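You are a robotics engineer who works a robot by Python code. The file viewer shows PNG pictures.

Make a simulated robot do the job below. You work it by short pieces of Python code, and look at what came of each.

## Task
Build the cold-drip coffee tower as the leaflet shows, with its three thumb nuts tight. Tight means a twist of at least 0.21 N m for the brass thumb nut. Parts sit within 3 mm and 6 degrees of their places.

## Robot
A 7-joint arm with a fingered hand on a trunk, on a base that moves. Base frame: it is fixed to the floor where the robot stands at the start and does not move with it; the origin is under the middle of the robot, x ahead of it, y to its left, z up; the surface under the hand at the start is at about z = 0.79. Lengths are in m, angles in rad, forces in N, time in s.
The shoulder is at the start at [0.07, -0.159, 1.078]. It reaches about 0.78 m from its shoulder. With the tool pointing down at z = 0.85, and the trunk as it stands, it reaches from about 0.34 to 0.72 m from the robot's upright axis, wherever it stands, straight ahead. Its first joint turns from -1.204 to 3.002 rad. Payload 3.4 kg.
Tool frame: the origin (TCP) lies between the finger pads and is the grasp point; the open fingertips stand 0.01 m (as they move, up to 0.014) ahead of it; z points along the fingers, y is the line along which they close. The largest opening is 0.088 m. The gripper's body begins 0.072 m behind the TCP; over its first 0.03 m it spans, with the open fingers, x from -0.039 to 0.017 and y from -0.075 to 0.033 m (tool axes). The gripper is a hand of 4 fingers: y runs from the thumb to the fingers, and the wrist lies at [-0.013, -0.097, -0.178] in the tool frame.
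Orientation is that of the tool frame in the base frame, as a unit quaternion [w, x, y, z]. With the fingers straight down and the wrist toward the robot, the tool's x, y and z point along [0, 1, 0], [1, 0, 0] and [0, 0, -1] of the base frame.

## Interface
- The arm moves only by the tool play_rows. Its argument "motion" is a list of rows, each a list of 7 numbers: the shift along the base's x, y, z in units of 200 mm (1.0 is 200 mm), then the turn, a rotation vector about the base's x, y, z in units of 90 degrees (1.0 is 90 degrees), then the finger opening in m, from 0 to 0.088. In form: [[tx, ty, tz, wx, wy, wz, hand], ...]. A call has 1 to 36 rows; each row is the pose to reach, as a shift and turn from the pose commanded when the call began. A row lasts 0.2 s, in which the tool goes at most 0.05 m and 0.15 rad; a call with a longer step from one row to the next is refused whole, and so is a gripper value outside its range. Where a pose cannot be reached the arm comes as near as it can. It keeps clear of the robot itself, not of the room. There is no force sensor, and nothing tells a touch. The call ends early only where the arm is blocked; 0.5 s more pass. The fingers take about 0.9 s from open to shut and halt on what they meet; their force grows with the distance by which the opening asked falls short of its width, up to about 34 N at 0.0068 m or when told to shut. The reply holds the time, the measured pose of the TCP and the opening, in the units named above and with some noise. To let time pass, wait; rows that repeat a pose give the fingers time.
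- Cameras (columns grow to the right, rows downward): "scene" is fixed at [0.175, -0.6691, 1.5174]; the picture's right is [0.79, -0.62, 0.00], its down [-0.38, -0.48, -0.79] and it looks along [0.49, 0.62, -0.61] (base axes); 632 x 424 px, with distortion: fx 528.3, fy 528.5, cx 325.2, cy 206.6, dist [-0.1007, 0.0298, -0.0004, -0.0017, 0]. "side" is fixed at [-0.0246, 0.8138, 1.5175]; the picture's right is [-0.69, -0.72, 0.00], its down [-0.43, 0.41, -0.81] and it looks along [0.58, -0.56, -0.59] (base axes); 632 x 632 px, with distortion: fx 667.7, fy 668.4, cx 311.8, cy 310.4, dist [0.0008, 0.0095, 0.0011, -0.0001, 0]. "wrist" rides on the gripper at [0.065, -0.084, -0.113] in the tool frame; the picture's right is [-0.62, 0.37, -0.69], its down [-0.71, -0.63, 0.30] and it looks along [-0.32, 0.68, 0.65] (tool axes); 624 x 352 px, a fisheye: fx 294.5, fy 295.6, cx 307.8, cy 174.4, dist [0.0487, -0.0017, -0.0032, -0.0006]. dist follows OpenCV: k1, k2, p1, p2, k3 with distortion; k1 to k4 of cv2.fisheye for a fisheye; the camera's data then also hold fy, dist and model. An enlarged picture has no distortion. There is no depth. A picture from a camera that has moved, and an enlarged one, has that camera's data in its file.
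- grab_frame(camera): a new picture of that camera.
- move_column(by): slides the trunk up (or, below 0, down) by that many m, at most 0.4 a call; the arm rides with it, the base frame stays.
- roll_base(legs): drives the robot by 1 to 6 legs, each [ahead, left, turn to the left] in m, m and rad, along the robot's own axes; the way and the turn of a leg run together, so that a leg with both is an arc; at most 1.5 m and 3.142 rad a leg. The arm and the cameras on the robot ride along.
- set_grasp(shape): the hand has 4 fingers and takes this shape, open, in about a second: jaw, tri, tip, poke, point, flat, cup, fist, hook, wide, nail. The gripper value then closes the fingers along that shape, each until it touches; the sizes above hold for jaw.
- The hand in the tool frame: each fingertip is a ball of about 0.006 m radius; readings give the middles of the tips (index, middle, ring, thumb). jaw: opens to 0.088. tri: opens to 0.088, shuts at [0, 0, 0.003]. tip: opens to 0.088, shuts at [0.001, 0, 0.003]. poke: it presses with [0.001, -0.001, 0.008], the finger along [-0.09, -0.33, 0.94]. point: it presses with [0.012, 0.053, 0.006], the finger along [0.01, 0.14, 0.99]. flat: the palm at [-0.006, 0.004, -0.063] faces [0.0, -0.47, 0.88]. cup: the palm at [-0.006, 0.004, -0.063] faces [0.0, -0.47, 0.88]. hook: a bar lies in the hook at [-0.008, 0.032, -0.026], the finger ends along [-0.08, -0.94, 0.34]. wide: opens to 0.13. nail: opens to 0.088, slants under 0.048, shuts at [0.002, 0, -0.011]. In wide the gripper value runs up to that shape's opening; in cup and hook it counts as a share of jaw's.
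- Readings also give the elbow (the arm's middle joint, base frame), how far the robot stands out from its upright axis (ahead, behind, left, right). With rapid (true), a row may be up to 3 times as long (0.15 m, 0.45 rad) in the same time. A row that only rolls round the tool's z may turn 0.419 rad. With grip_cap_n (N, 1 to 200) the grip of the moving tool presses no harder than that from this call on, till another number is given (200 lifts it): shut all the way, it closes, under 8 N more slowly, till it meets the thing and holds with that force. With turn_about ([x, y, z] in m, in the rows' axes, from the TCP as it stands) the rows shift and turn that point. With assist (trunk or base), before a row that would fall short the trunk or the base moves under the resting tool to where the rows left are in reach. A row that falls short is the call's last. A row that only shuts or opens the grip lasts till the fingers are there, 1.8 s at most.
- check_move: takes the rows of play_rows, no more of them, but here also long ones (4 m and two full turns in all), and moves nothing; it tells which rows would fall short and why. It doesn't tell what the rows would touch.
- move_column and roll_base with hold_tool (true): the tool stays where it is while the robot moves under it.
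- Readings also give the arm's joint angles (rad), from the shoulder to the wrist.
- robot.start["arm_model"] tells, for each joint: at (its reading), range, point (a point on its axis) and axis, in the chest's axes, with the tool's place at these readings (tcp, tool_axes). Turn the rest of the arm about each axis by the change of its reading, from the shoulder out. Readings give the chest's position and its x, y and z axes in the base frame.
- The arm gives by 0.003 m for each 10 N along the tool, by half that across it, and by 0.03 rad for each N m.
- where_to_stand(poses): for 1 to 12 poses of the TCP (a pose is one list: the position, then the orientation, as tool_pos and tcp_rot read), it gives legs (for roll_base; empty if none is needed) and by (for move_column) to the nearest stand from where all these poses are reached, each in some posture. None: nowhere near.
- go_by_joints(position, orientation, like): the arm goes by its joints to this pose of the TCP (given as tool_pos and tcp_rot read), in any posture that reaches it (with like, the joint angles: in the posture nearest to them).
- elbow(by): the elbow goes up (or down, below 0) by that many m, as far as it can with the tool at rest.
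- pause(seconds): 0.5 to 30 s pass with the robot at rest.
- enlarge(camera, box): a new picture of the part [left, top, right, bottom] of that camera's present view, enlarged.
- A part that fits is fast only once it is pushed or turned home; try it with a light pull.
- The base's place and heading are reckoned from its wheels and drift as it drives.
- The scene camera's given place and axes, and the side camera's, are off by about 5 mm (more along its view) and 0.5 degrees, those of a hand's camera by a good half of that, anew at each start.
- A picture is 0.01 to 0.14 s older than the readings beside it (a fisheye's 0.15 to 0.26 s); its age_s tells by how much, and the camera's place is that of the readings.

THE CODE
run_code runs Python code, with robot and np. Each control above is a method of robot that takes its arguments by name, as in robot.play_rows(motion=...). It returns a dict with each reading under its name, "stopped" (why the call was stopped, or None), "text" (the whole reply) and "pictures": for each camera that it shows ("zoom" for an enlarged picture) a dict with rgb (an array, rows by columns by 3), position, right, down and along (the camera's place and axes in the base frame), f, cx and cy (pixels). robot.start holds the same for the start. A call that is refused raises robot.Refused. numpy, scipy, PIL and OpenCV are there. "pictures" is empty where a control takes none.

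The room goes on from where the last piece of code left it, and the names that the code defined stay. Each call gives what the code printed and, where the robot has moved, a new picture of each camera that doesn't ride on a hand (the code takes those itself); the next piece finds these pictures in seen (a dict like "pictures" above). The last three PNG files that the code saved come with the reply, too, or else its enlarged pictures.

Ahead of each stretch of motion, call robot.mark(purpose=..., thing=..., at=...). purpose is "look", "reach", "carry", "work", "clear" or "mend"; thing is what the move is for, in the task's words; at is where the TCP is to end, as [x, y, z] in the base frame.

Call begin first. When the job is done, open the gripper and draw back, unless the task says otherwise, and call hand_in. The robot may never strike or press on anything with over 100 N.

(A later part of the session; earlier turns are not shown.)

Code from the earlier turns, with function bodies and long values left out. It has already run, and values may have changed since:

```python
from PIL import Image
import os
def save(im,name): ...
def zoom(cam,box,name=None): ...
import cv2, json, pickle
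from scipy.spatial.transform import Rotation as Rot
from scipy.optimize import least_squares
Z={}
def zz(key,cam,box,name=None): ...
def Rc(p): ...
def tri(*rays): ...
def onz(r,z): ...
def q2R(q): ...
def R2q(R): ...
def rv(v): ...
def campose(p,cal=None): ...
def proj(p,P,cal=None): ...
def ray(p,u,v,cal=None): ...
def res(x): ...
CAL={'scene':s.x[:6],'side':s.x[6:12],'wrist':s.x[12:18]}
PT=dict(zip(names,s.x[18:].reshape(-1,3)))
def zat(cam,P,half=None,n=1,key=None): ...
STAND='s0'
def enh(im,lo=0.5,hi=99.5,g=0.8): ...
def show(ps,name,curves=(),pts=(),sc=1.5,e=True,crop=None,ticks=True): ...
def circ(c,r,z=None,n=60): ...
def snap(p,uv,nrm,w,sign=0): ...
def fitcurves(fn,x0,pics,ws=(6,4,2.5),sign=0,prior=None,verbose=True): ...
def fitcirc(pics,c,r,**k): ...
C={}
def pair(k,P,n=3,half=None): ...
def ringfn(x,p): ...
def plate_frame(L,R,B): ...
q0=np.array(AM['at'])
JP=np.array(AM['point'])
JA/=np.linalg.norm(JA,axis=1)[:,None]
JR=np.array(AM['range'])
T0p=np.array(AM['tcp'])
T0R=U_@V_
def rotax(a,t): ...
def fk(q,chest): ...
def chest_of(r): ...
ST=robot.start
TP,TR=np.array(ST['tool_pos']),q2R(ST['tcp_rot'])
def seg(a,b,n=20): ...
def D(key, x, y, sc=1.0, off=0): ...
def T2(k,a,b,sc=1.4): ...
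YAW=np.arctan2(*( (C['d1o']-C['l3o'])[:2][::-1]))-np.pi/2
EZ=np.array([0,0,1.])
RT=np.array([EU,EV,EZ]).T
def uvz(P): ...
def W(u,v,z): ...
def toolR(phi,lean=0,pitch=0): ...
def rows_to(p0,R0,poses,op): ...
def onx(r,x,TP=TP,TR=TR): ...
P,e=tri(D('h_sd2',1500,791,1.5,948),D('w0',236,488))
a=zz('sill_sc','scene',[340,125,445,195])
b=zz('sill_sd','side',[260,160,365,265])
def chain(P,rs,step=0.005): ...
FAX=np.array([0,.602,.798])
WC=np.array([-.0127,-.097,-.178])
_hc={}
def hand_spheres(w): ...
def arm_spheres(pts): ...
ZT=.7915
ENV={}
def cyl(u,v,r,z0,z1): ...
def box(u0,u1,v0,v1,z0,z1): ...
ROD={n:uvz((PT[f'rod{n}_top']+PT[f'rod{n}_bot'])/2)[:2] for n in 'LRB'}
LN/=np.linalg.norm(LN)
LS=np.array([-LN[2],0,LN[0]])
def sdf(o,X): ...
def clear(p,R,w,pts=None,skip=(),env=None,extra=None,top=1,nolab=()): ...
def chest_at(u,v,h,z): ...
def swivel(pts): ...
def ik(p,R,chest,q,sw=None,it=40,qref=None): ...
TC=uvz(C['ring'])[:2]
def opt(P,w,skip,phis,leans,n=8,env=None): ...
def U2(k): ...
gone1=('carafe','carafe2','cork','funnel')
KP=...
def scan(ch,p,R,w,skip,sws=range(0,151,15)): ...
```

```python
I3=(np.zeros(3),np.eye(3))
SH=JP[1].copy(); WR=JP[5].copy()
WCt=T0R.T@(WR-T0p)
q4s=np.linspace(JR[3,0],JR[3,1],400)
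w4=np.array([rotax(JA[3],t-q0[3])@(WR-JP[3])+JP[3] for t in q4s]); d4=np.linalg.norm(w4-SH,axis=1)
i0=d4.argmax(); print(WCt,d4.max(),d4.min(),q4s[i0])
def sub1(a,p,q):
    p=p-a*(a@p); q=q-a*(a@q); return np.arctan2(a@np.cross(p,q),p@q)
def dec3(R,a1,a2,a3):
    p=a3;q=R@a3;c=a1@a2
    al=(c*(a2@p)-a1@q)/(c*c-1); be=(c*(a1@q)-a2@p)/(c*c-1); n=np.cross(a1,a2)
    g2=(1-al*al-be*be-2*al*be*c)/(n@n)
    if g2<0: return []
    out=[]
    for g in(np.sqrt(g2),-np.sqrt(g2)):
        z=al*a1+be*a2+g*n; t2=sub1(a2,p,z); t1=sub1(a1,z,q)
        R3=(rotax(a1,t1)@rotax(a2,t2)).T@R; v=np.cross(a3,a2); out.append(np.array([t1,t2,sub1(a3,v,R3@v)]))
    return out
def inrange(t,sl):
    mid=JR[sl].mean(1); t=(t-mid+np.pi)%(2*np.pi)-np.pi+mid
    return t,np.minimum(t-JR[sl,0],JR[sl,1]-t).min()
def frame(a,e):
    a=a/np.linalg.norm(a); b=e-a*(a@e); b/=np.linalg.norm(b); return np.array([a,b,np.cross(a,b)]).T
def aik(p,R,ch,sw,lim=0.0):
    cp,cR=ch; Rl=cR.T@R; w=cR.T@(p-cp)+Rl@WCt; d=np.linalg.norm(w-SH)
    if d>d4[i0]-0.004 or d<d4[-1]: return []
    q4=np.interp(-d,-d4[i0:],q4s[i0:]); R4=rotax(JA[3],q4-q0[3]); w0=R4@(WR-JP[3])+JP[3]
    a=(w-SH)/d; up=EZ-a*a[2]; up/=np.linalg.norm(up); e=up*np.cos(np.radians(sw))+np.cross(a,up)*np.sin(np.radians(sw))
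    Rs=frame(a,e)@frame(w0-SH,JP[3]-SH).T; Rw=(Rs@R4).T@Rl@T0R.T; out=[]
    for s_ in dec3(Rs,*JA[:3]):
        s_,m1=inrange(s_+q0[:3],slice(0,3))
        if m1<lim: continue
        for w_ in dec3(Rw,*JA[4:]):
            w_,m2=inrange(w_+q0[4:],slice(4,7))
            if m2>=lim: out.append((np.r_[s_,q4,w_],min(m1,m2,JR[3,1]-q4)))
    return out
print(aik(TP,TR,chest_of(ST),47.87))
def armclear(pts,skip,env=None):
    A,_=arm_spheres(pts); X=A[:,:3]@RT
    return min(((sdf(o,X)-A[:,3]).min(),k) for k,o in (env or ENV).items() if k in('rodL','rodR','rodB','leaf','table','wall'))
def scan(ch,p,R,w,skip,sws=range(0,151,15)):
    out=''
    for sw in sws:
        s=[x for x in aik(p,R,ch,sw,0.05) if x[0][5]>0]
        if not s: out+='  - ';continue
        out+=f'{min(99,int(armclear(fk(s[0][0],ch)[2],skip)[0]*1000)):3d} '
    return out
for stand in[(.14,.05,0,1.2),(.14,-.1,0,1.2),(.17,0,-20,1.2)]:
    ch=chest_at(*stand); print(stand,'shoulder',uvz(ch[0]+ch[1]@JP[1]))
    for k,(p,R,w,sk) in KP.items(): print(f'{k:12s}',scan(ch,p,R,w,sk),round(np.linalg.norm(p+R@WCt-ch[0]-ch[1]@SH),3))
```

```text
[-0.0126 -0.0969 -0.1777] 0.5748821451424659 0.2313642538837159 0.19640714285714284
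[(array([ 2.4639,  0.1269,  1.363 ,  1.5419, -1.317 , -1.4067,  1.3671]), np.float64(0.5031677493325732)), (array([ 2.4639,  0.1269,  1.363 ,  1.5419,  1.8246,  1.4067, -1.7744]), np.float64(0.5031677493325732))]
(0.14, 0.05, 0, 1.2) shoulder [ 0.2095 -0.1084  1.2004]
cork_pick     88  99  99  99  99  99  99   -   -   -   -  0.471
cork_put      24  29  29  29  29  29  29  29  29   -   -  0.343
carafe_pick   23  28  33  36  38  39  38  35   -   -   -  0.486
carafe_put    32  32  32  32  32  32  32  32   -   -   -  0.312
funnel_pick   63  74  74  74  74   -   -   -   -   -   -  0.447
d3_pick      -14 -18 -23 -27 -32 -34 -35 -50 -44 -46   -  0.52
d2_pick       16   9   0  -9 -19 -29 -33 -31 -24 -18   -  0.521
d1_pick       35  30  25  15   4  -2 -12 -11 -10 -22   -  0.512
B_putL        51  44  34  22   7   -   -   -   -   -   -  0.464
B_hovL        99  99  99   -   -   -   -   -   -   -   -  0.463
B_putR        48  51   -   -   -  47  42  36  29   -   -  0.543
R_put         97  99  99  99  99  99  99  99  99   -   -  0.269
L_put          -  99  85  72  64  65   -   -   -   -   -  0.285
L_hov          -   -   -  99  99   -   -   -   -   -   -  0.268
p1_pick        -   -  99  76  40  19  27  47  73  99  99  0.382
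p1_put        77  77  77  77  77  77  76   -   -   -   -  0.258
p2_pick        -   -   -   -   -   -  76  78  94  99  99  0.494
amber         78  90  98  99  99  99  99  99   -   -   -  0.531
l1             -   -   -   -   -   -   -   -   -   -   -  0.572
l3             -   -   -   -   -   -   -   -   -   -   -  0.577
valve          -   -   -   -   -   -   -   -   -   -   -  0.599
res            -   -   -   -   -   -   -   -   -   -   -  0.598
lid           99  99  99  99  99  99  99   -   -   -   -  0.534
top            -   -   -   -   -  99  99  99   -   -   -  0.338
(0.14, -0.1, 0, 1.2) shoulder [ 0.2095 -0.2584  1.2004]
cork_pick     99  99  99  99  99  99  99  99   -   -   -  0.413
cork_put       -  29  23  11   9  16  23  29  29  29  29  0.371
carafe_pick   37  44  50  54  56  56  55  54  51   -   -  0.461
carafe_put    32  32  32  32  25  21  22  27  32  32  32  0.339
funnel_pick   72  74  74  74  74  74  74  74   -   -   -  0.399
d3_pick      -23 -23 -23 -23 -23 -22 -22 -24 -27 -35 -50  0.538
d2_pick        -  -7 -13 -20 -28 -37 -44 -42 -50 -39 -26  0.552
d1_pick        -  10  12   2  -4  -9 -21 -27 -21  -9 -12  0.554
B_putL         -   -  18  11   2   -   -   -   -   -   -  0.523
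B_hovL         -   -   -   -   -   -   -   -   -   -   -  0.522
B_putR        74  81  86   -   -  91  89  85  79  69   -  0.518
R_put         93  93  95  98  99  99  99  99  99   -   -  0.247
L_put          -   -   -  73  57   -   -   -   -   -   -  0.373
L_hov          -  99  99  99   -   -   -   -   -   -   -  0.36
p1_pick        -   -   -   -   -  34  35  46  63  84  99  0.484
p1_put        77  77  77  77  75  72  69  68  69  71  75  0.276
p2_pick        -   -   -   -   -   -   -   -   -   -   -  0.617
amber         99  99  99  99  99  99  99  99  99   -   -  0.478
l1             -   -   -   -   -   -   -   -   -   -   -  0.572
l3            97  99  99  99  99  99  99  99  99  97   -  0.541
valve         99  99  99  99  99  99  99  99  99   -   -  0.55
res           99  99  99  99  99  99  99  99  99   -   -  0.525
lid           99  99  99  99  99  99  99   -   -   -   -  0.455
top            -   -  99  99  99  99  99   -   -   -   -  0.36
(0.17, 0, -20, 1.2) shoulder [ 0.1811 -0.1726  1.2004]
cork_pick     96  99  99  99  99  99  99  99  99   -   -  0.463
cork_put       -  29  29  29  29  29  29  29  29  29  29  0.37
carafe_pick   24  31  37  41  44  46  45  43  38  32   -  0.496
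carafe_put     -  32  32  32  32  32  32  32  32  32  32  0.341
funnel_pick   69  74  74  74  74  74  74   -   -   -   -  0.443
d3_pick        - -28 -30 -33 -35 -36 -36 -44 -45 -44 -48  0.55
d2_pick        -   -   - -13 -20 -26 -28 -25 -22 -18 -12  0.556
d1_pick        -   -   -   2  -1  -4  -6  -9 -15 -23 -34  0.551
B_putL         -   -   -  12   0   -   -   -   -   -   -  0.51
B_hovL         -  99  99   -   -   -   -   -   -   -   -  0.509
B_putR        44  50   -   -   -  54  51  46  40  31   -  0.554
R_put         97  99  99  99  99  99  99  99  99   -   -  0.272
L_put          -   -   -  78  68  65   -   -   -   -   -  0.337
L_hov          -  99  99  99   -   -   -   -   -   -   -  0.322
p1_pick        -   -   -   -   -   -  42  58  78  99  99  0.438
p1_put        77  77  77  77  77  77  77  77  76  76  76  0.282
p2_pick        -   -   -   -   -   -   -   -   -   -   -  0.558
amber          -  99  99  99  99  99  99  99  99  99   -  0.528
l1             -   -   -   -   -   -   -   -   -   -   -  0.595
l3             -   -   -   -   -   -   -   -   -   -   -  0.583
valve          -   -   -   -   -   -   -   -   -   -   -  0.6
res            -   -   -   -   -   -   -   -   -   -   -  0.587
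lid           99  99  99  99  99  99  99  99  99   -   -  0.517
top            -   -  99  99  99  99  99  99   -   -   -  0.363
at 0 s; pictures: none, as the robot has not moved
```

```python
for k in('B_putL','B_hovL','B_putR'): KP.pop(k)
KP.update({
'd3_pick':(W(*U2('d3'),.913),toolR(105,-50),.028,gone1+('d3',)),
'd2_pick':(W(*U2('d2'),.913),toolR(105,-50),.028,gone1+('d3','d2')),
'd1_pick':(W(*U2('d1'),.913),toolR(105,-50),.028,gone1+('d3','d2','d1')),
'B_put':(W(*ROD['B'],.924),toolR(130,-50),.028,gone1+('rodB',)),
'B_hov':(W(*ROD['B'],1.195),toolR(130,-50),.028,gone1+('rodB',)),
'R_put':(W(*ROD['R'],.924),toolR(130,-50),.028,gone1+('rodR',)),
'R_hov':(W(*ROD['R'],1.195),toolR(130,-50),.028,gone1+('rodR',)),
'L_put':(W(*ROD['L'],.924),toolR(90,-50),.028,gone1+('rodL',)),
'L_hov':(W(*ROD['L'],1.195),toolR(90,-50),.028,gone1+('rodL',)),
'l1':(W(*U2('l1'),.888),toolR(0),.03,gone1+('l1','d1','d2','d3','amber')),
'l3':(W(*U2('l3'),.888),toolR(0),.03,gone1+('l1','l2','l3','d1','d2','d3','amber')),
'valve':(W(.8197,-.4092,.883),toolR(-15),.03,('valve','l3','res')),
'p1_hov':(W(TC[0]-.04,TC[1],1.09),toolR(0),.04,()),
'top':(W(*TC,1.19),toolR(-10),.03,()),
'nut1':(W(*U2('nut1'),.803),toolR(0),.04,('nut1',)),
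})
for stand in[(.15,-.03,0,1.15),(.15,-.03,-12.6,1.15),(.17,0.0,-12.6,1.1)]:
    ch=chest_at(*stand); print(stand,'shoulder',uvz(ch[0]+ch[1]@JP[1]))
    for k,(p,R,w,sk) in KP.items(): print(f'{k:12s}',scan(ch,p,R,w,sk),round(np.linalg.norm(p+R@WCt-ch[0]-ch[1]@SH),3),clear(p,R,w,skip=sk))
```

```text
(0.15, -0.03, 0, 1.15) shoulder [ 0.2195 -0.1884  1.1504]
cork_pick     97  99  99  99  99  99  99   -   -   -   -  0.403 (0.0002, 'table', 'middle')
cork_put      29  29  25  17  20  26  29  29  29  29   -  0.316 (0.0061, 'base', 'middle')
carafe_pick   29  38  44  49  51  52  52  50  46   -   -  0.442 (0.0226, 'amber', 'ring')
carafe_put    32  32  32  32  31  28  30  32  32  32   -  0.291 (0.0094, 'rodB', 'index')
funnel_pick   69  74  74  74  74  74  74   -   -   -   -  0.383 (0.004, 'table', 'middle')
d3_pick       78  91  99  99   -   -  99  99  99   -   -  0.537 (0.0035, 'sill', 'ring')
d2_pick       60  70  78  84   -  91  91  87  80   -   -  0.526 (0.0036, 'sill', 'ring')
d1_pick       44  50  55  59   -  63  63  59  52   -   -  0.518 (0.0037, 'sill', 'ring')
R_put         99  99  99   -   -  99   -   -   -   -   -  0.359 (0.085, 'rodL', 'ring')
L_put         78  76  76  78  80  81   -  81   -   -   -  0.233 (0.0638, 'rodR', 'flange')
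L_hov          -   -   -   -  99  99  99  99   -   -   -  0.269 (0.1473, 'rodB', 'thumb')
p1_pick        -   -   -  64  28   6  11  25  46  72  99  0.405 (0.009, 'table', 'middle')
p1_put        77  77  77  77  77  76  74  72  72   -   -  0.236 (0.0172, 'rodR', 'ring')
p2_pick        -   -   -   -   -   -   -   -   -   -   -  0.537 (0.009, 'table', 'middle')
amber         98  99  99  99  99  99  99  99   -   -   -  0.474 (0.0219, 'res', 'ring')
l1            67   -  78  81  83  82  80  76  69   -   -  0.518 (0.0081, 'sill', 'index')
l3            99   -  99   -   -   -   -   -   -   -   -  0.541 (0.0166, 'wall', 'middle')
valve          -   -   -  99  99  99  99  99  99   -   -  0.552 (0.02, 'wall', 'index')
res            -  99  99  99  99  99  99  99  99   -   -  0.535 (0.0371, 'clip2', 'ring')
lid           99  99  99  99  99  99  99   -   -   -   -  0.461 (0.011, 'table', 'middle')
top            -   -   -  99  99  99  99   -   -   -   -  0.351 (0.1136, 'rodB', 'index')
B_put         46  54  59   -   -  61  61  61   -   -   -  0.419 (0.0246, 'rodR', 'flange')
B_hov         99  99  99  99   -   -  99  99  99   -   -  0.44 (0.1382, 'rodL', 'index')
R_hov          -   -   -   -   -   -   -  99   -   -   -  0.383 (0.1493, 'rodL', 'index')
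p1_hov         -   -   -   -  99  99  99  99   -   -   -  0.262 (0.0337, 'rodR', 'ring')
nut1           -  59  40  29  25  12  27  50  70  78  82  0.326 (0.002, 'table', 'middle')
(0.15, -0.03, -12.6, 1.15) shoulder [ 0.1833 -0.1997  1.1504]
cork_pick     98  99  99  99  99  99  99  99  99   -   -  0.429 (0.0002, 'table', 'middle')
cork_put       -  29  29  27  28  29  29  29  29  29  29  0.35 (0.0061, 'base', 'middle')
carafe_pick   24  33  40  45  49  50  50  48  45  39   -  0.475 (0.0226, 'amber', 'ring')
carafe_put    32  32  32  32  32  32  32  32  32  32  32  0.328 (0.0094, 'rodB', 'index')
funnel_pick   70  74  74  74  74  74  74  74   -   -   -  0.41 (0.004, 'table', 'middle')
d3_pick       57  67  76   -   -   -  90  89  84  77   -  0.568 (0.0035, 'sill', 'ring')
d2_pick       39  49  57  64   -   -  71  69  63  55   -  0.558 (0.0036, 'sill', 'ring')
d1_pick       21  28  34  38   -   -  45  42  36  27   -  0.552 (0.0037, 'sill', 'ring')
R_put         99  99  99   -   -  99  99  99   -   -   -  0.386 (0.085, 'rodL', 'ring')
L_put         81  80  80  81  81  81   -  81  81  81   -  0.267 (0.0638, 'rodR', 'flange')
L_hov          -   -   -  99  99  99  99  99  99   -   -  0.299 (0.1473, 'rodB', 'thumb')
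p1_pick        -   -   -   -   -  31  36  49  67  90  99  0.434 (0.009, 'table', 'middle')
p1_put        77  77  77  77  77  76  75  74  73  74   -  0.274 (0.0172, 'rodR', 'ring')
p2_pick        -   -   -   -   -   -   -   -   -   -   -  0.562 (0.009, 'table', 'middle')
amber         94  99  99  99  99  99  99  99  99   -   -  0.504 (0.0219, 'res', 'ring')
l1             -   -   -  63  64  65  63  60  54   -   -  0.552 (0.0081, 'sill', 'index')
l3             -   -   -   -   -   -   -   -   -   -   -  0.572 (0.0166, 'wall', 'middle')
valve          -   -   -   -   -   -   -   -   -   -   -  0.581 (0.02, 'wall', 'index')
res            -  99  99  99  99  99  99  99  99  99   -  0.56 (0.0371, 'clip2', 'ring')
lid           99  99  99  99  99  99  99  99   -   -   -  0.483 (0.011, 'table', 'middle')
top            -   -  99  99  99  99  99  99   -   -   -  0.382 (0.1136, 'rodB', 'index')
B_put         44  52  58   -   -  61  61  61  60   -   -  0.45 (0.0246, 'rodR', 'flange')
B_hov         99  99  99   -   -   -  99  99  99  99   -  0.47 (0.1382, 'rodL', 'index')
R_hov         99   -   -  99   -   -  99  99  99   -   -  0.408 (0.1493, 'rodL', 'index')
p1_hov         -   -  99  99  99  99  99  99   -   -   -  0.296 (0.0337, 'rodR', 'ring')
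nut1           -   -  53  46  41  36  49  68  74  80  82  0.357 (0.002, 'table', 'middle')
(0.17, 0.0, -12.6, 1.1) shoulder [ 0.2033 -0.1697  1.1004]
cork_pick     93  99  99  99  99  99  99  99   -   -   -  0.406 (0.0002, 'table', 'middle')
cork_put      29  29  29  29  29  29  29  29  29  29  29  0.307 (0.0061, 'base', 'middle')
carafe_pick   19  29  37  43  47  49  49  48  45   -   -  0.452 (0.0226, 'amber', 'ring')
carafe_put    32  32  32  32  32  32  32  32  32  32   -  0.293 (0.0094, 'rodB', 'index')
funnel_pick   68  74  74  74  74  74  74  74   -   -   -  0.385 (0.004, 'table', 'middle')
d3_pick       53  67  80   -   -   -  99  99  94  84   -  0.55 (0.0035, 'sill', 'ring')
d2_pick       37  49  59  67   -  78  79  77  70  59   -  0.537 (0.0036, 'sill', 'ring')
d1_pick       22  29  36  42   -  52  53  50  43  31   -  0.528 (0.0037, 'sill', 'ring')
R_put         99  99  99   -   -  99  99  99   -   -   -  0.371 (0.085, 'rodL', 'ring')
L_put          -   -   -   -   -   -   -   -   -   -   -  0.231 (0.0638, 'rodR', 'flange')
L_hov          -   -   -   -  99  99  99  99  99   -   -  0.314 (0.1473, 'rodB', 'thumb')
p1_pick        -   -   -   -  28  13  17  29  48  74  93  0.383 (0.009, 'table', 'middle')
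p1_put         -  77  77  77  77  77  75  73  71   -   -  0.249 (0.0172, 'rodR', 'ring')
p2_pick        -   -   -   -   -   -   -   -   -   -   -  0.515 (0.009, 'table', 'middle')
amber          -  99  99  99  99  99  99  99  99   -   -  0.487 (0.0219, 'res', 'ring')
l1             -   -   -  63  66  67  68  65  58   -   -  0.531 (0.0081, 'sill', 'index')
l3            69   -  93   -   -   -   -   -   -   -   -  0.557 (0.0166, 'wall', 'middle')
valve          -   -   -   -   -   -   -   -   -   -   -  0.568 (0.02, 'wall', 'index')
res            -  99  99  99  99  99  99  99  99   -   -  0.551 (0.0371, 'clip2', 'ring')
lid           99  99  99  99  99  99  99  99   -   -   -  0.469 (0.011, 'table', 'middle')
top            -   -   -  99  99  99  99   -   -   -   -  0.394 (0.1136, 'rodB', 'index')
B_put         40  49  56   -   -  61  61  61  60   -   -  0.43 (0.0246, 'rodR', 'flange')
B_hov         99  99  99  99   -   -  99  99  99  99   -  0.479 (0.1382, 'rodL', 'index')
R_hov          -   -   -   -   -   -   -  99  99   -   -  0.428 (0.1493, 'rodL', 'index')
p1_hov         -   -   -  99  99  99  99  99   -   -   -  0.299 (0.0337, 'rodR', 'ring')
nut1           -   -  51  45  33  30  43  61  72  78  82  0.305 (0.002, 'table', 'middle')
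at 0 s; pictures: none, as the robot has not moved
```

```python
def aik_all(p,R,ch,sw):
    return [x for x in aik(p,R,ch,sw,-9) if x[0][5]>0 and -1.57<x[0][1]<1.57+.13 ]
ch=chest_at(.15,-.03,0,1.15)
for k,(p,R,w,sk) in KP.items():
    print(f'{k:12s}',*[np.round(aik_all(p,R,ch,sw)[0][0],2) if aik_all(p,R,ch,sw) else None for sw in(45,90)])
```

```text
cork_pick    [ 2.08  1.03  0.28  1.79  0.58  0.55 -1.15] [ 0.45  1.28  2.31  1.79  0.63  0.91 -1.89]
cork_put     [ 1.98  0.46  0.54  2.18  0.73  1.08 -0.58] [ 1.24  0.88  1.38  2.18  0.49  1.48 -1.15]
carafe_pick  [ 2.01  0.7   0.52  1.59  1.08  0.68 -1.48] [ 1.25  0.98  1.65  1.59  0.77  1.12 -1.89]
carafe_put   [ 2.21  0.53  0.55  2.28  0.85  1.   -0.93] [ 1.38  0.95  1.46  2.28  0.66  1.49 -1.46]
funnel_pick  [ 2.09  0.98  0.28  1.88  0.4   0.26 -1.57] [ 0.56  1.27  2.18  1.88  0.91  0.7  -2.66]
d3_pick      [ 1.73  0.63  0.68  0.93 -2.78  0.83  0.23] [1.31 0.77 1.66 0.93 2.5  0.88 0.68]
d2_pick      [ 1.76  0.57  0.67  1.03 -2.73  0.71  0.23] [1.32 0.74 1.63 1.03 2.45 0.77 0.78]
d1_pick      [ 1.78  0.51  0.68  1.1  -2.68  0.61  0.22] [1.33 0.68 1.61 1.1  2.38 0.67 0.88]
R_put        [ 2.54  1.02 -0.04  1.99 -2.94  0.8  -0.16] [0.17 1.42 2.72 1.99 2.36 0.99 0.63]
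L_put        [ 2.28  0.7   0.32  2.51 -0.45  0.68 -1.96] [1.2  1.24 1.48 2.51 0.31 0.62 3.06]
L_hov        [3.29 0.74 0.42 2.37 2.5  0.3  2.09] [2.14 1.17 1.68 2.37 1.65 0.95 2.67]
p1_pick      [ 1.85 -0.31  0.82  1.78  1.07  1.1  -0.76] [ 1.32  0.02  1.24  1.78  0.64  1.55 -1.15]
p1_put       [ 2.52  0.66  0.45  2.49  0.87  0.85 -1.18] [ 1.49  1.13  1.52  2.49  0.81  1.41 -1.71]
p2_pick      [ 1.63 -0.79  0.78  0.93  1.42  1.05 -1.24] [ 1.24 -0.6   1.23  0.93  0.77  1.35 -1.41]
amber        [ 1.98  0.85  0.47  1.4   1.24  0.52 -1.82] [ 1.17  1.08  1.77  1.4   0.88  0.95 -2.18]
l1           [ 1.85  0.55  0.65  1.1   1.84  0.45 -2.6 ] [ 1.38  0.73  1.61  1.1   1.19  0.84 -2.64]
l3           [1.78 0.65 0.66 0.89 2.26 0.47 3.13] [ 1.37  0.79  1.65  0.89  1.42  0.79 -3.01]
valve        [ 1.72  0.66  0.69  0.77  2.08  0.52 -2.85] [ 1.36  0.78  1.66  0.77  1.3   0.8  -2.79]
res          [ 1.8   0.86  0.6   0.95  1.68  0.53 -2.3 ] [ 1.23  1.    1.77  0.95  1.06  0.86 -2.41]
lid          [ 2.04  1.1   0.32  1.48  0.95  0.48 -1.61] [ 0.52  1.27  2.35  1.48  0.78  0.88 -2.14]
top          [ 2.97  0.64  0.72  2.03  1.95  1.15 -1.96] [ 2.08  0.88  1.77  2.03  1.49  1.79 -1.87]
B_put        [ 2.13  0.8   0.4   1.71 -2.82  0.78 -0.07] [1.2  1.13 1.72 1.71 2.4  0.91 0.69]
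B_hov        [ 2.78  0.66  0.31  1.6  -2.81  1.16  0.49] [2.13 1.05 1.37 1.6  2.67 1.2  1.08]
R_hov        [ 3.22  0.69 -0.11  1.88 -2.78  1.27  0.36] [2.94 1.31 0.59 1.88 2.81 1.27 1.01]
p1_hov       [ 3.01  0.72  0.53  2.4   1.69  0.88 -1.82] [ 1.89  1.09  1.73  2.4   1.37  1.59 -1.85]
nut1         [ 1.88  0.06  0.67  2.13  0.7   1.09 -0.67] [ 1.3   0.49  1.2   2.13  0.45  1.47 -1.26]
at 0 s; pictures: none, as the robot has not moved
```

```python
for i in range(4):
    w=robot.grab_frame(camera='wrist')['pictures']['wrist']; print(w['position'],w['along'],w['right'])
w0=Z['w0']; 
print('cam in tool',(w0['position']-TP)@TR, TR.T@Rc(w0))
print(open('now.json').read()[:1500])
```

```text
[0.355  0.1897 1.246 ] [ 0.683  -0.3244 -0.6544] [ 0.3691 -0.6199  0.6924]
[0.355  0.1897 1.246 ] [ 0.683  -0.3244 -0.6544] [ 0.3691 -0.6199  0.6924]
[0.355  0.1897 1.246 ] [ 0.683  -0.3244 -0.6544] [ 0.3691 -0.6199  0.6924]
[0.355  0.1897 1.246 ] [ 0.683  -0.3244 -0.6544] [ 0.3691 -0.6199  0.6924]
cam in tool [ 0.0656 -0.0849 -0.1118] [[-0.6204 -0.7136 -0.3254]
 [ 0.3682 -0.6313  0.6825]
 [-0.6924  0.3037  0.6544]]
{"scene": "pics/126_scene", "side": "pics/126_side"}
at 0 s; pictures: none, as the robot has not moved
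```

```python
CAL['s0']=np.zeros(3)
def campose(p,cal=None):
    cal=cal or CAL
    c=cal[p['cam']]
    if '_R' not in p:
        U,S,Vt=np.linalg.svd(Rc(p)); p['_R']=U@Vt
    R=p['_R']; o=np.array(p['position'],float)
    o=o+R@c[:3]; R=R@rv(c[3:])
    if p['cam']=='wrist':
        Ro,to=stand_T(p.get('stand','s0'),cal); o=Ro@o+to; R=Ro@R
        if 'loc' in p: o=o+p['loc'][:3]; R=rv(p['loc'][3:])@R
    return o,R
PIV=W(.6,-.14,.9)
CAL['glob']=np.zeros(3)
def stand_T(s,cal=None):
    cal=cal or CAL; T=cal[s]; g=cal['glob']
    Ro=rv([g[0],g[1],T[2]]); return Ro,PIV-Ro@PIV+np.array([T[0],T[1],g[2]])
def o2w(p,R): Ro,to=stand_T(STAND); return Ro@p+to,Ro@R
def w2o(p,R): Ro,to=stand_T(STAND); return Ro.T@(p-to),Ro.T@R
LM={k:C[k][:4].copy() for k in('nut1','nut2','nut3','p1_R','p1_L','p1_B','p2_R','p2_L','p2_B','d1o','d2o','d3o','l1o','l2o','l3o','funnel','filt','cork','lid','disc')}
LM['ring']=np.r_[C['ring'][:3],C['ring'][3]]
LAST=ST; VIEWS=[]
def tool(r=None):
    r=r or LAST; return o2w(np.array(r['tool_pos']),q2R(r['tcp_rot']))
def occluded(o,P,w=None,margin=.002):
    p,R=tool(); S,lab=hand_spheres(LAST['opening'] if w is None else w); S=S[~np.isin(lab,('cam','bracket'))]; X=S[:,:3]@R.T+p
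    d=P-o; L=np.linalg.norm(d); d=d/L; t=np.clip((X-o)@d,0,L)
    return (np.linalg.norm(X-o-t[:,None]*d,axis=1)-S[:,3]).min()<margin
def wrist_base():
    b=robot.grab_frame(camera='wrist')['pictures']['wrist']; b['cam']='wrist'; b['stand']=STAND; return b
def fish(b,P):
    o,R=campose(b); X=(np.atleast_2d(P)-o)@R
    K=np.array([[b['f'],0,b['cx']],[0,b['fy'],b['cy']],[0,0,1.]])
    return cv2.fisheye.projectPoints(X.reshape(-1,1,3),np.zeros(3),np.zeros(3),K,np.array(b['dist']))[0].reshape(-1,2),X
def wz(b,P,size):
    """wrist zoom round world point P, covering +-size metres"""
    uv,X=fish(b,P); uv=uv[0];X=X[0]
    if X[2]<.02 or not(8<uv[0]<616 and 8<uv[1]<344): return None
    h=max(30,size/np.linalg.norm(X)*310)
    box=[max(0,uv[0]-h),max(0,uv[1]-h),min(624,uv[0]+h),min(352,uv[1]+h)]
    z=zoom('wrist',[round(x) for x in box]); z['cam']='wrist'; z['stand']=STAND
    if 'loc' in b: z['loc']=b['loc']
    return z
def tiles(ps,name,curves=(),pts=(),size=420,cols=4):
    ims=[]
    for p in ps:
        show(p,'_t.png',curves,pts,sc=size/max(p['rgb'].shape[:2]),ticks=False); im=np.array(Image.open('_t.png'))
        ims.append(np.pad(im,((0,size+1-im.shape[0]),(0,size+1-im.shape[1]),(0,0))))
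    os.remove('_t.png')
    while len(ims)%cols and len(ims)>cols: ims.append(ims[0]*0)
    save(np.vstack([np.hstack(ims[i:i+cols]) for i in range(0,len(ims),cols)]),name)
b=wrist_base(); o,_=campose(b); ps=[]
for k,x in LM.items():
    if occluded(o,x[:3]): continue
    z=wz(b,x[:3],x[3]+.01)
    if z is not None: z['lm']=k; ps.append(z); print(k,z['rgb'].shape,z['f'])
tiles(ps,'a.png',[circ(x,x[3],n=24) for x in LM.values()])
```

```text
nut1 (624, 624, 3) 2327.8
nut2 (624, 624, 3) 2327.8
nut3 (624, 624, 3) 2327.8
p1_R (624, 624, 3) 2289.6
p1_L (624, 624, 3) 1735.0
p1_B (624, 624, 3) 2263.7
p2_R (624, 624, 3) 1419.4
p2_B (624, 624, 3) 1272.0
d1o (624, 624, 3) 2327.8
d2o (624, 624, 3) 2327.8
ring (624, 624, 3) 2327.8
at 0 s; pictures: a.png
```

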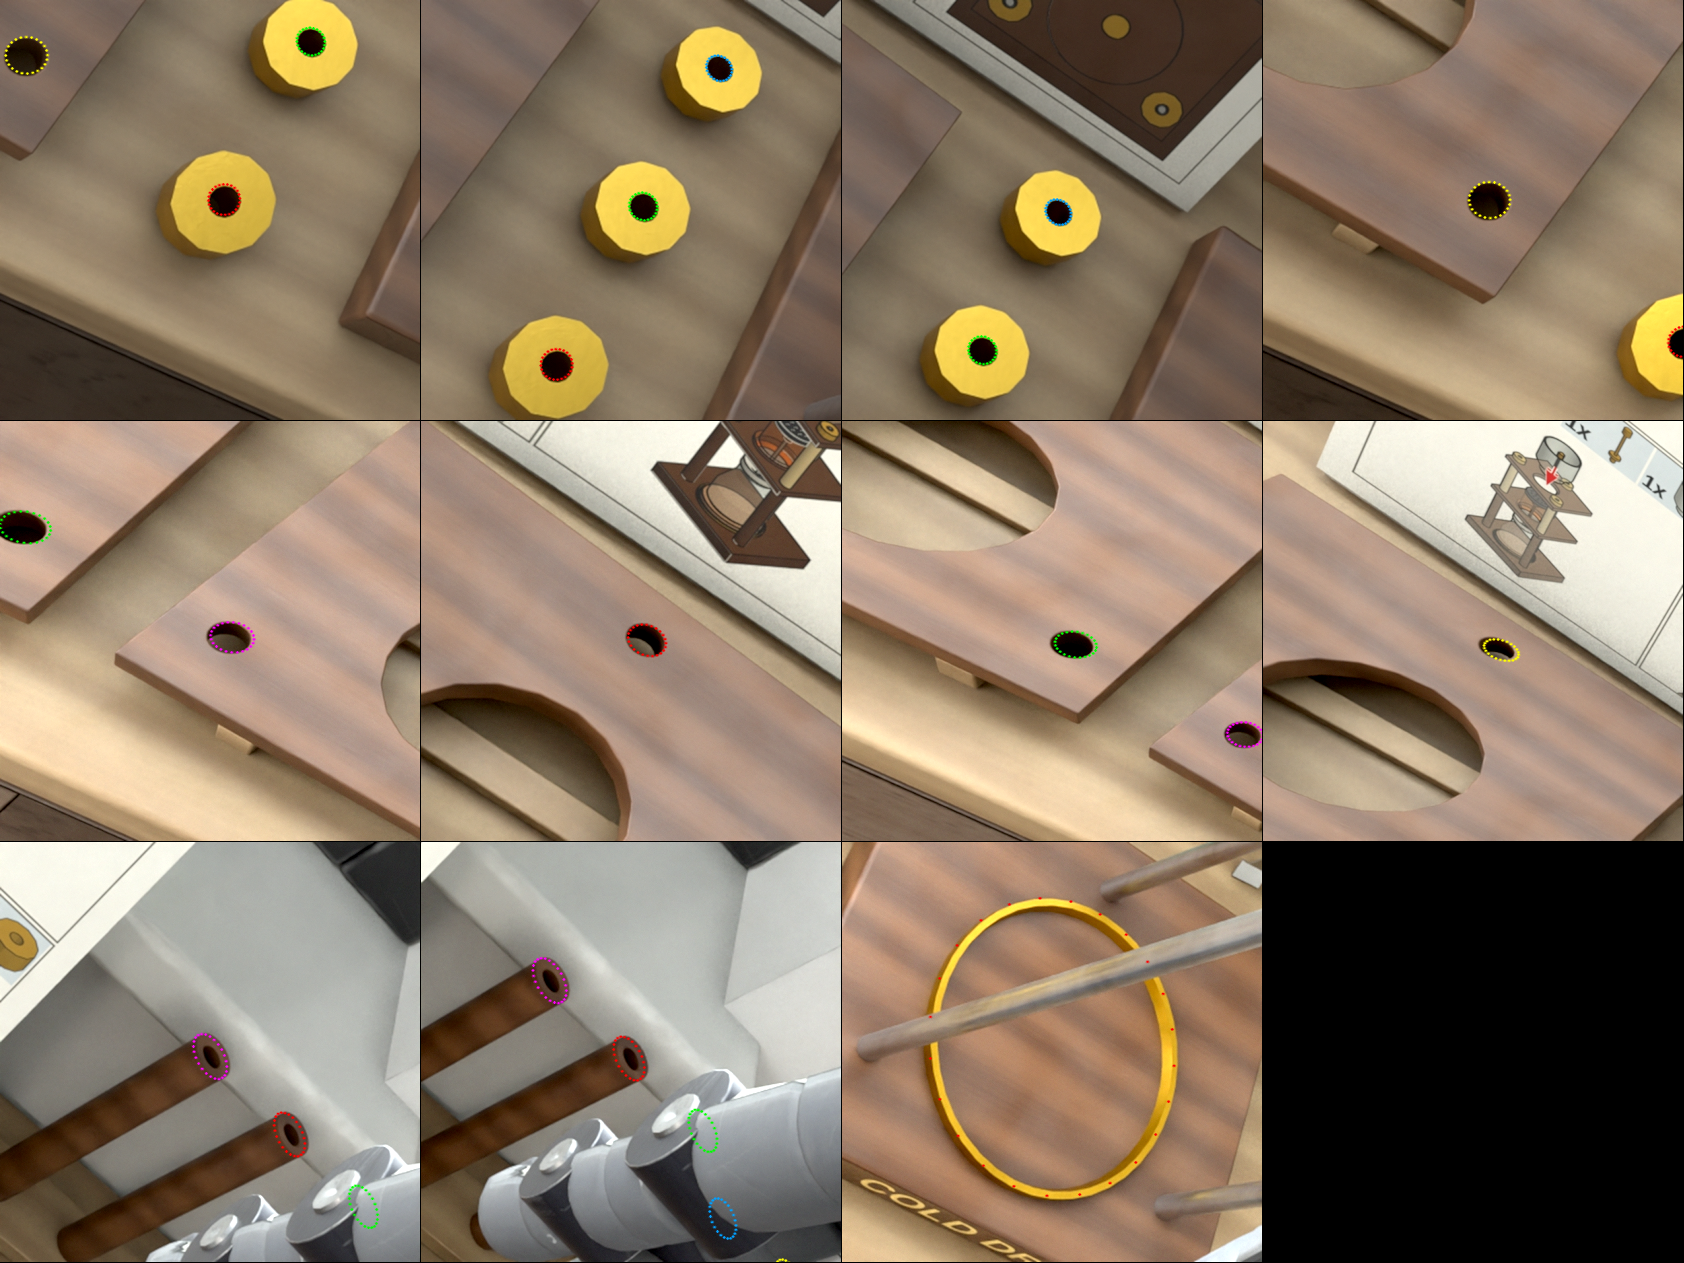

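```python
def locate(keys=None,name=None,ws=(14,8,4,3),sp=.004,sr=.008,store=True,maxd=.62):
    b=wrist_base(); o,_=campose(b); ps=[]
    for k in(keys or LM):
        x=LM[k]
        if occluded(o,x[:3]) or np.linalg.norm(x[:3]-o)>maxd or o[2]-x[2]<.25*np.linalg.norm(x[:3]-o): continue
        z=wz(b,x[:3],x[3]+.012)
        if z is not None: z['lm']=k; z['loc']=np.zeros(6); ps.append(z)
    if len(ps)<2: print('too few landmarks',len(ps)); return b
    loc=np.zeros(6)
    def setl(l):
        for p in ps: p['loc']=l
    for w in ws:
        data=[]
        for p in ps:
            x=LM[p['lm']]; c=circ(x,x[3],n=48); uv=proj(p,c); t=np.roll(uv,-1,0)-np.roll(uv,1,0); t/=np.linalg.norm(t,axis=1)[:,None]; n=np.stack([t[:,1],-t[:,0]],1)
            q,ok,st=snap(p,uv,n,w); ok&=np.array([not occluded(o,P) for P in c]); data.append((c,q,n,ok))
        def f(l):
            setl(l); return np.concatenate([((proj(p,c)-q)*n).sum(1)[ok]*.5 for p,(c,q,n,ok) in zip(ps,data)]+[l[:3]/sp*.3,l[3:]/sr*.3])
        s=least_squares(f,loc,loss='cauchy',f_scale=max(.4,w/8),x_scale=1e-3); loc=s.x; setl(loc)
    b['loc']=loc; Cv=np.linalg.inv(s.jac.T@s.jac)
    per={p['lm']:round(float(np.median(abs(((proj(p,c)-q)*n).sum(1)[ok]))),1) if ok.any() else None for p,(c,q,n,ok) in zip(ps,data)}
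    p,R=tool(); oc,_=campose({k:v for k,v in b.items() if k!='loc'})
    dp=loc[:3]+np.cross(loc[3:],p-oc)
    print('locate: tcp off (u,v,z) mm',np.round(uvz(dp)*1e3,1),'rot deg',np.round(np.degrees(uvz(loc[3:])),2),'sd',np.round(np.sqrt(np.diag(Cv))[:3]*1e3,1),per)
    if store: VIEWS.append(dict(b={k:v for k,v in b.items() if k not in('rgb','loc')},pose=campose(b),H=s.jac.T@s.jac,tool=(np.array(LAST['tool_pos']),q2R(LAST['tcp_rot'])),t=LAST['time']))
    if name: tiles(ps,name,[circ(x,x[3],n=24) for x in LM.values()],size=300,cols=5)
    return b
b=locate()
CMD=[TP.copy(),TR.copy(),.088]
def wp(p,R=None,w=None,v=.04): return dict(p=np.array(p,float),R=R,w=w,v=v)
def plan(wps,sm=1.6,wr=.13,start=None):
    p,R=start or o2w(CMD[0],CMD[1]); w=CMD[2]
    S=[0];P=[p];Q=[Rot.from_matrix(R).as_quat()];Wd=[w];dt=.05
    for x in wps:
        R1=R if x['R'] is None else x['R']; rvv=Rot.from_matrix(R1@R.T).as_rotvec()
        n=max(np.linalg.norm(x['p']-p)/x['v'],np.linalg.norm(rvv)/x.get('wr',wr),.2); m=max(1,int(np.ceil(n/dt)))
        w=w if x['w'] is None else x['w']
        for t in np.arange(1,m+1)/m:
            P.append(p+(x['p']-p)*t); q=Rot.from_matrix(rv(rvv*t)@R).as_quat(); Q.append(q if q@Q[-1]>0 else -q); Wd.append(w)
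        p,R=x['p'],R1
    k=int(sm/dt); A=np.hstack([np.array(P),np.array(Q)]); A=np.vstack([[A[0]]*k,A,[A[-1]]*k])
    ker=np.ones(k+1)/(k+1); A=np.stack([np.convolve(A[:,i],ker,'valid') for i in range(7)],1)
    Wd=[Wd[0]]*(k//2)+Wd+[Wd[-1]]*(k-k//2)
    N=int(np.ceil((len(A)-1)*dt)); idx=np.round(np.arange(1,N+1)/N*(len(A)-1)).astype(int)
    return [(A[i,:3],Rot.from_quat(A[i,3:]).as_matrix(),Wd[i]) for i in idx]
def mkrows(tr,p0=None,R0=None):
    p0=CMD[0] if p0 is None else p0; R0=CMD[1] if R0 is None else R0; rows=[]
    for p,R,w in tr:
        p,R=w2o(p,R); rows.append([float(x) for x in list((p-p0)/.2)+list(Rot.from_matrix(R@R0.T).as_rotvec()/(np.pi/2))+[w]])
    return rows
def chestw(r=None):
    cp,cR=chest_of(r or LAST); return o2w(cp,cR)
def sim(tr,skip=(),extra=None,check=True,nolab=(),wfix=None):
    ch=chestw(); q=np.array(LAST['joint angles']); worst=[];wa=[]
    for i,(p,R,w) in enumerate(tr):
        q,e,pts=ik(p,R,ch,q,it=10); worst.append((*clear(p,R,wfix or w,skip=skip,extra=extra,nolab=nolab),i)); wa.append((round(armclear(pts,skip)[0],3),armclear(pts,skip)[1],i))
    seen_={}
    for x in sorted(worst): seen_.setdefault(x[1],x)
    print(len(tr),'rows; hand',list(seen_.values())[:4],'arm',min(wa),'q',np.round(q,2),'sw',round(swivel(pts)),'e',round(e,4))
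    if check:
        t=tr if len(tr)<=36 else [tr[i] for i in np.round(np.linspace(0,len(tr)-1,36)).astype(int)]
        r=robot.check_move(motion=mkrows(t)); print('check:',r['would fall short'])
def status(r):
    p,R=tool(r); cp,cR=o2w(CMD[0],CMD[1]); pts=fk(np.array(r['joint angles']),chestw(r))[2]
    print('t',r['time'],'stopped',r['stopped'],'tcp',uvz(p),'err mm',np.round(uvz(p-cp)*1e3,1),'deg',np.round(np.degrees(uvz(Rot.from_matrix(R@cR.T).as_rotvec())),2),'open',r['opening'],'q',r['joint angles'],'sw',round(swivel(pts)),'chest z',r['chest position'][2])
LOG=[]
def run(tr,**kw):
    global LAST
    n=int(np.ceil(len(tr)/36)); m=int(np.ceil(len(tr)/n))
    for i in range(0,len(tr),m):
        t=tr[i:i+m]; r=robot.play_rows(motion=mkrows(t),**kw); LAST=r
        CMD[0],CMD[1]=w2o(t[-1][0],t[-1][1]); CMD[2]=t[-1][2]; LOG.append(({k:v for k,v in r.items() if k!='pictures'},[np.copy(x) for x in CMD]))
        if r['stopped'] or 'short' in r['text']:
            print('!!',r['text']); break
    status(r); return r
def grip(w,**kw):
    p,R=o2w(CMD[0],CMD[1]); return run([(p,R,w)],**kw)
def rebase(r,new=False):
    global LAST,STAND
    LAST=r; CMD[0]=np.array(r['tool_pos']); CMD[1]=q2R(r['tcp_rot'])
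    if new:
        n='s%d'%(int(STAND[1:])+1); CAL[n]=CAL[STAND].copy(); STAND=n
def leg_to(u,v,h):
    x,y,th=LAST['robot x, y, heading']; P,Rr=w2o(W(u,v,0),rv([0,0,YAW+np.radians(h)])); t=np.arctan2(Rr[1,0],Rr[0,0])-th
    d=rv([0,0,-th])@np.array([P[0]-x,P[1]-y,0])
    V=np.eye(2) if abs(t)<1e-6 else np.array([[np.sin(t),np.cos(t)-1],[1-np.cos(t),np.sin(t)]])/t
    return [float(a) for a in np.linalg.solve(V,d[:2])]+[float(t)]
L=leg_to(.138,-.03,0); print(L)
robot.mark(purpose='reach',thing='cork coaster',at=[float(x) for x in (*C['cork'][:2],.80)])
r=robot.roll_base(legs=[L]); rebase(r,True); print(r['text'])
r=robot.set_grasp(shape='wide'); LAST=r; print(r['text'])
```

```text
locate: tcp off (u,v,z) mm [ 1.5 -0.1 -2. ] rot deg [ 0.02  0.03 -0.07] sd [0.3 0.5 0.3] {'nut1': 0.3, 'nut2': 0.0, 'nut3': 0.0, 'p1_R': 0.5, 'p1_L': 0.5, 'p1_B': 0.5, 'p2_R': 0.3, 'p2_B': 0.5, 'd1o': 0.5, 'd2o': 0.3, 'ring': 0.3}
[0.14071708438161804, -0.01583051087457943, 0.21964231477769747]
time: 1.7
tool_pos: [0.5438, 0.216, 1.1336]
tcp_rot: [0.0, 0.626, 0.78, -0.001]
opening: 0.0879
shape: jaw
fingertips: [[0.0054, 0.0486, 0.0019], [-0.0082, 0.0495, 0.0025], [-0.0223, 0.0508, 0.0004], [-0.0008, -0.0503, 0.0016]]
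joint angles: [2.464, 0.126, 1.363, 1.539, 1.826, 1.408, -1.773]
elbow: [0.4225, -0.1092, 1.2948]
trunk travel left (down, up): [-0.7, 0.14]
robot x, y, heading: [0.14, -0.0013, 0.221]
stands out: [0.505, 0.246, 0.263, 0.254]
chest position: [0.1404, -0.0006, 1.0761]
chest axes: [[0.9759, 0.2183, -0.0013], [-0.2183, 0.9759, 0.0004], [0.0014, -0.0001, 1.0]]
time: 2.6
tool_pos: [0.5423, 0.2159, 1.1342]
tcp_rot: [0.0, 0.626, 0.78, -0.001]
opening: 0.1267
shape: wide
fingertips: [[0.0055, 0.0697, -0.0099], [-0.0095, 0.0691, -0.0102], [-0.0226, 0.069, -0.0127], [-0.0018, -0.0701, -0.0119]]
joint angles: [2.464, 0.126, 1.365, 1.539, 1.826, 1.408, -1.773]
elbow: [0.4225, -0.1092, 1.2948]
trunk travel left (down, up): [-0.7, 0.14]
robot x, y, heading: [0.1402, -0.0013, 0.221]
stands out: [0.521, 0.246, 0.263, 0.254]
chest position: [0.1402, -0.0013, 1.0774]
chest axes: [[0.9759, 0.2182, -0.0005], [-0.2182, 0.9759, 0.0004], [0.0006, -0.0003, 1.0]]
at 3 s; pictures: scene, side, 154_zoom.png, 155_zoom.png, 156_zoom.png
```

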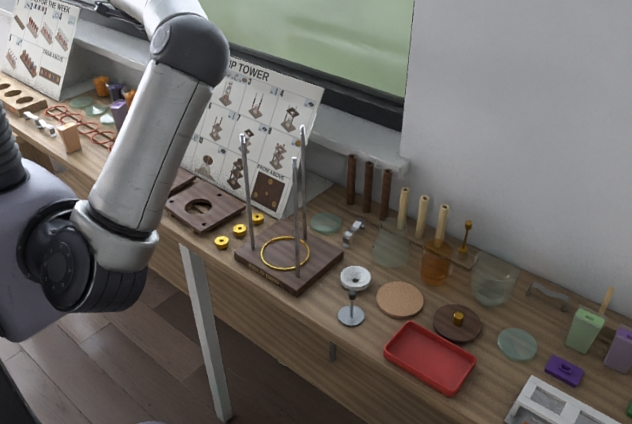

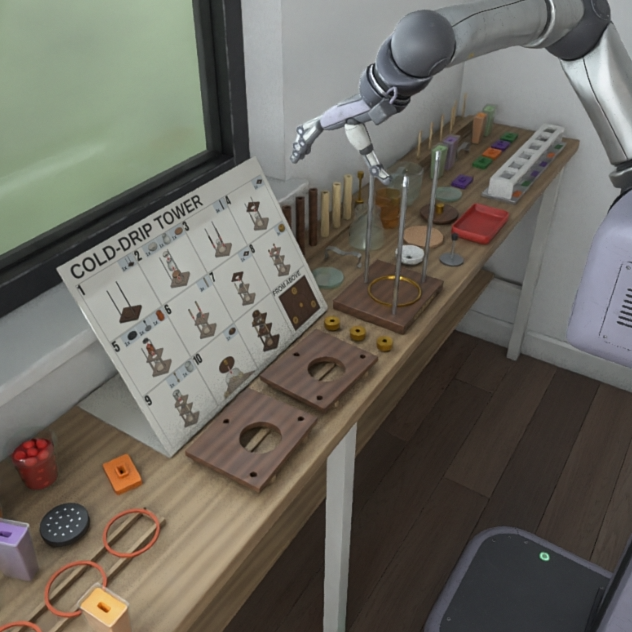

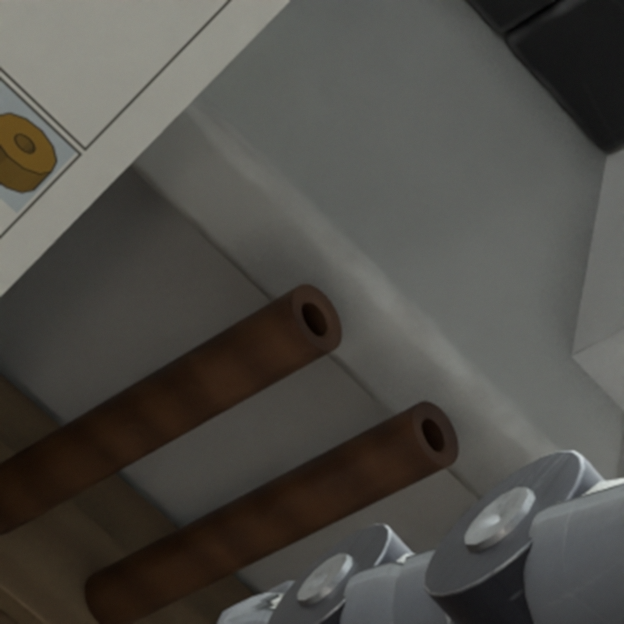

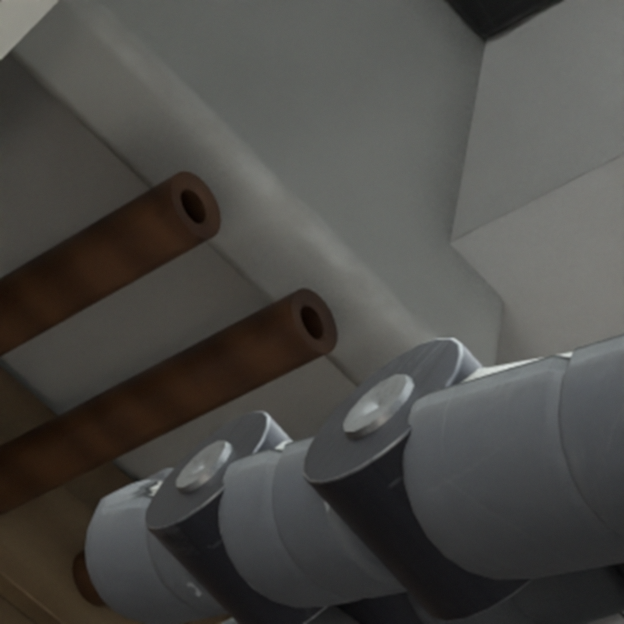

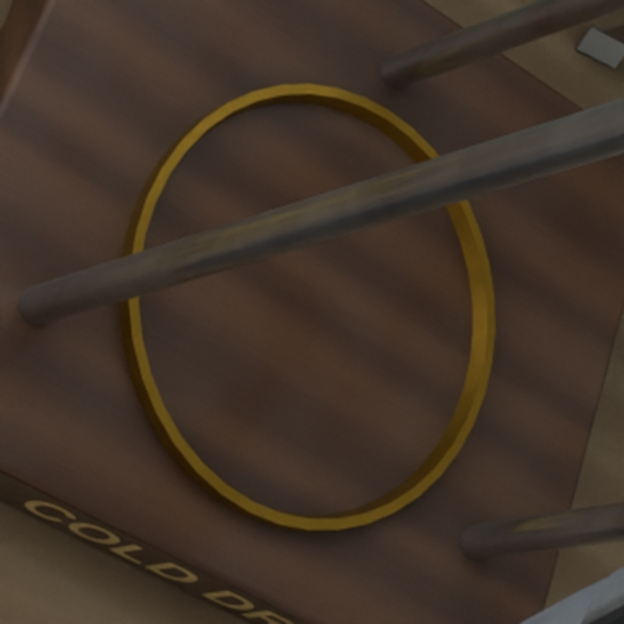

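```python
def blank(): save(np.zeros((4,4,3),np.uint8),'a.png')
CMD[0]=np.array([.5430,.216,1.134]); CMD[2]=.13
b=locate(name='a.png',ws=(20,12,6,3))
for phi in range(-70,60,10):
    print(phi,clear(W(*U2('cork'),.802),toolR(phi,4),.10,skip=('cork','table'),top=3))
```

```text
locate: tcp off (u,v,z) mm [ 1.  -1.9 -2.6] rot deg [-0.06  0.06 -0.22] sd [0.5 0.4 0.2] {'nut1': 0.3, 'nut2': 0.3, 'nut3': 0.2, 'p1_R': 0.5, 'p1_L': 0.5, 'p1_B': 0.5, 'p2_R': 0.4, 'p2_B': 0.5, 'd1o': 0.5, 'disc': 0.5}
-70 [(0.0048, 'funnel', 'thumb'), (0.0048, 'lid', 'ring'), (0.0284, 'tray', 'ring')]
-60 [(0.0032, 'lid', 'ring'), (0.0106, 'funnel', 'thumb'), (0.0287, 'amber', 'index')]
-50 [(0.0055, 'lid', 'ring'), (0.0186, 'funnel', 'thumb'), (0.0202, 'amber', 'index')]
-40 [(0.011, 'lid', 'ring'), (0.0121, 'amber', 'index'), (0.0169, 'filt', 'thumb')]
-30 [(0.0053, 'amber', 'index'), (0.0144, 'filt', 'thumb'), (0.0185, 'lid', 'ring')]
-20 [(0.0014, 'amber', 'index'), (0.0155, 'filt', 'thumb'), (0.0269, 'lid', 'ring')]
-10 [(0.0013, 'amber', 'index'), (0.02, 'filt', 'thumb'), (0.0357, 'lid', 'ring')]
0 [(0.0004, 'amber', 'ring'), (0.027, 'filt', 'thumb'), (0.0356, 'tray', 'thumb')]
10 [(-0.0032, 'amber', 'ring'), (0.0266, 'tray', 'thumb'), (0.0327, 'carafe', 'index')]
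20 [(-0.0022, 'amber', 'ring'), (0.018, 'tray', 'thumb'), (0.0266, 'carafe', 'index')]
30 [(0.0022, 'amber', 'ring'), (0.0095, 'tray', 'thumb'), (0.0231, 'carafe', 'index')]
40 [(0.0026, 'tray', 'thumb'), (0.0081, 'amber', 'ring'), (0.0226, 'carafe', 'index')]
50 [(0.0024, 'tray', 'thumb'), (0.0134, 'amber', 'ring'), (0.0217, 'carafe', 'ring')]
at 3 s; pictures: a.png
```

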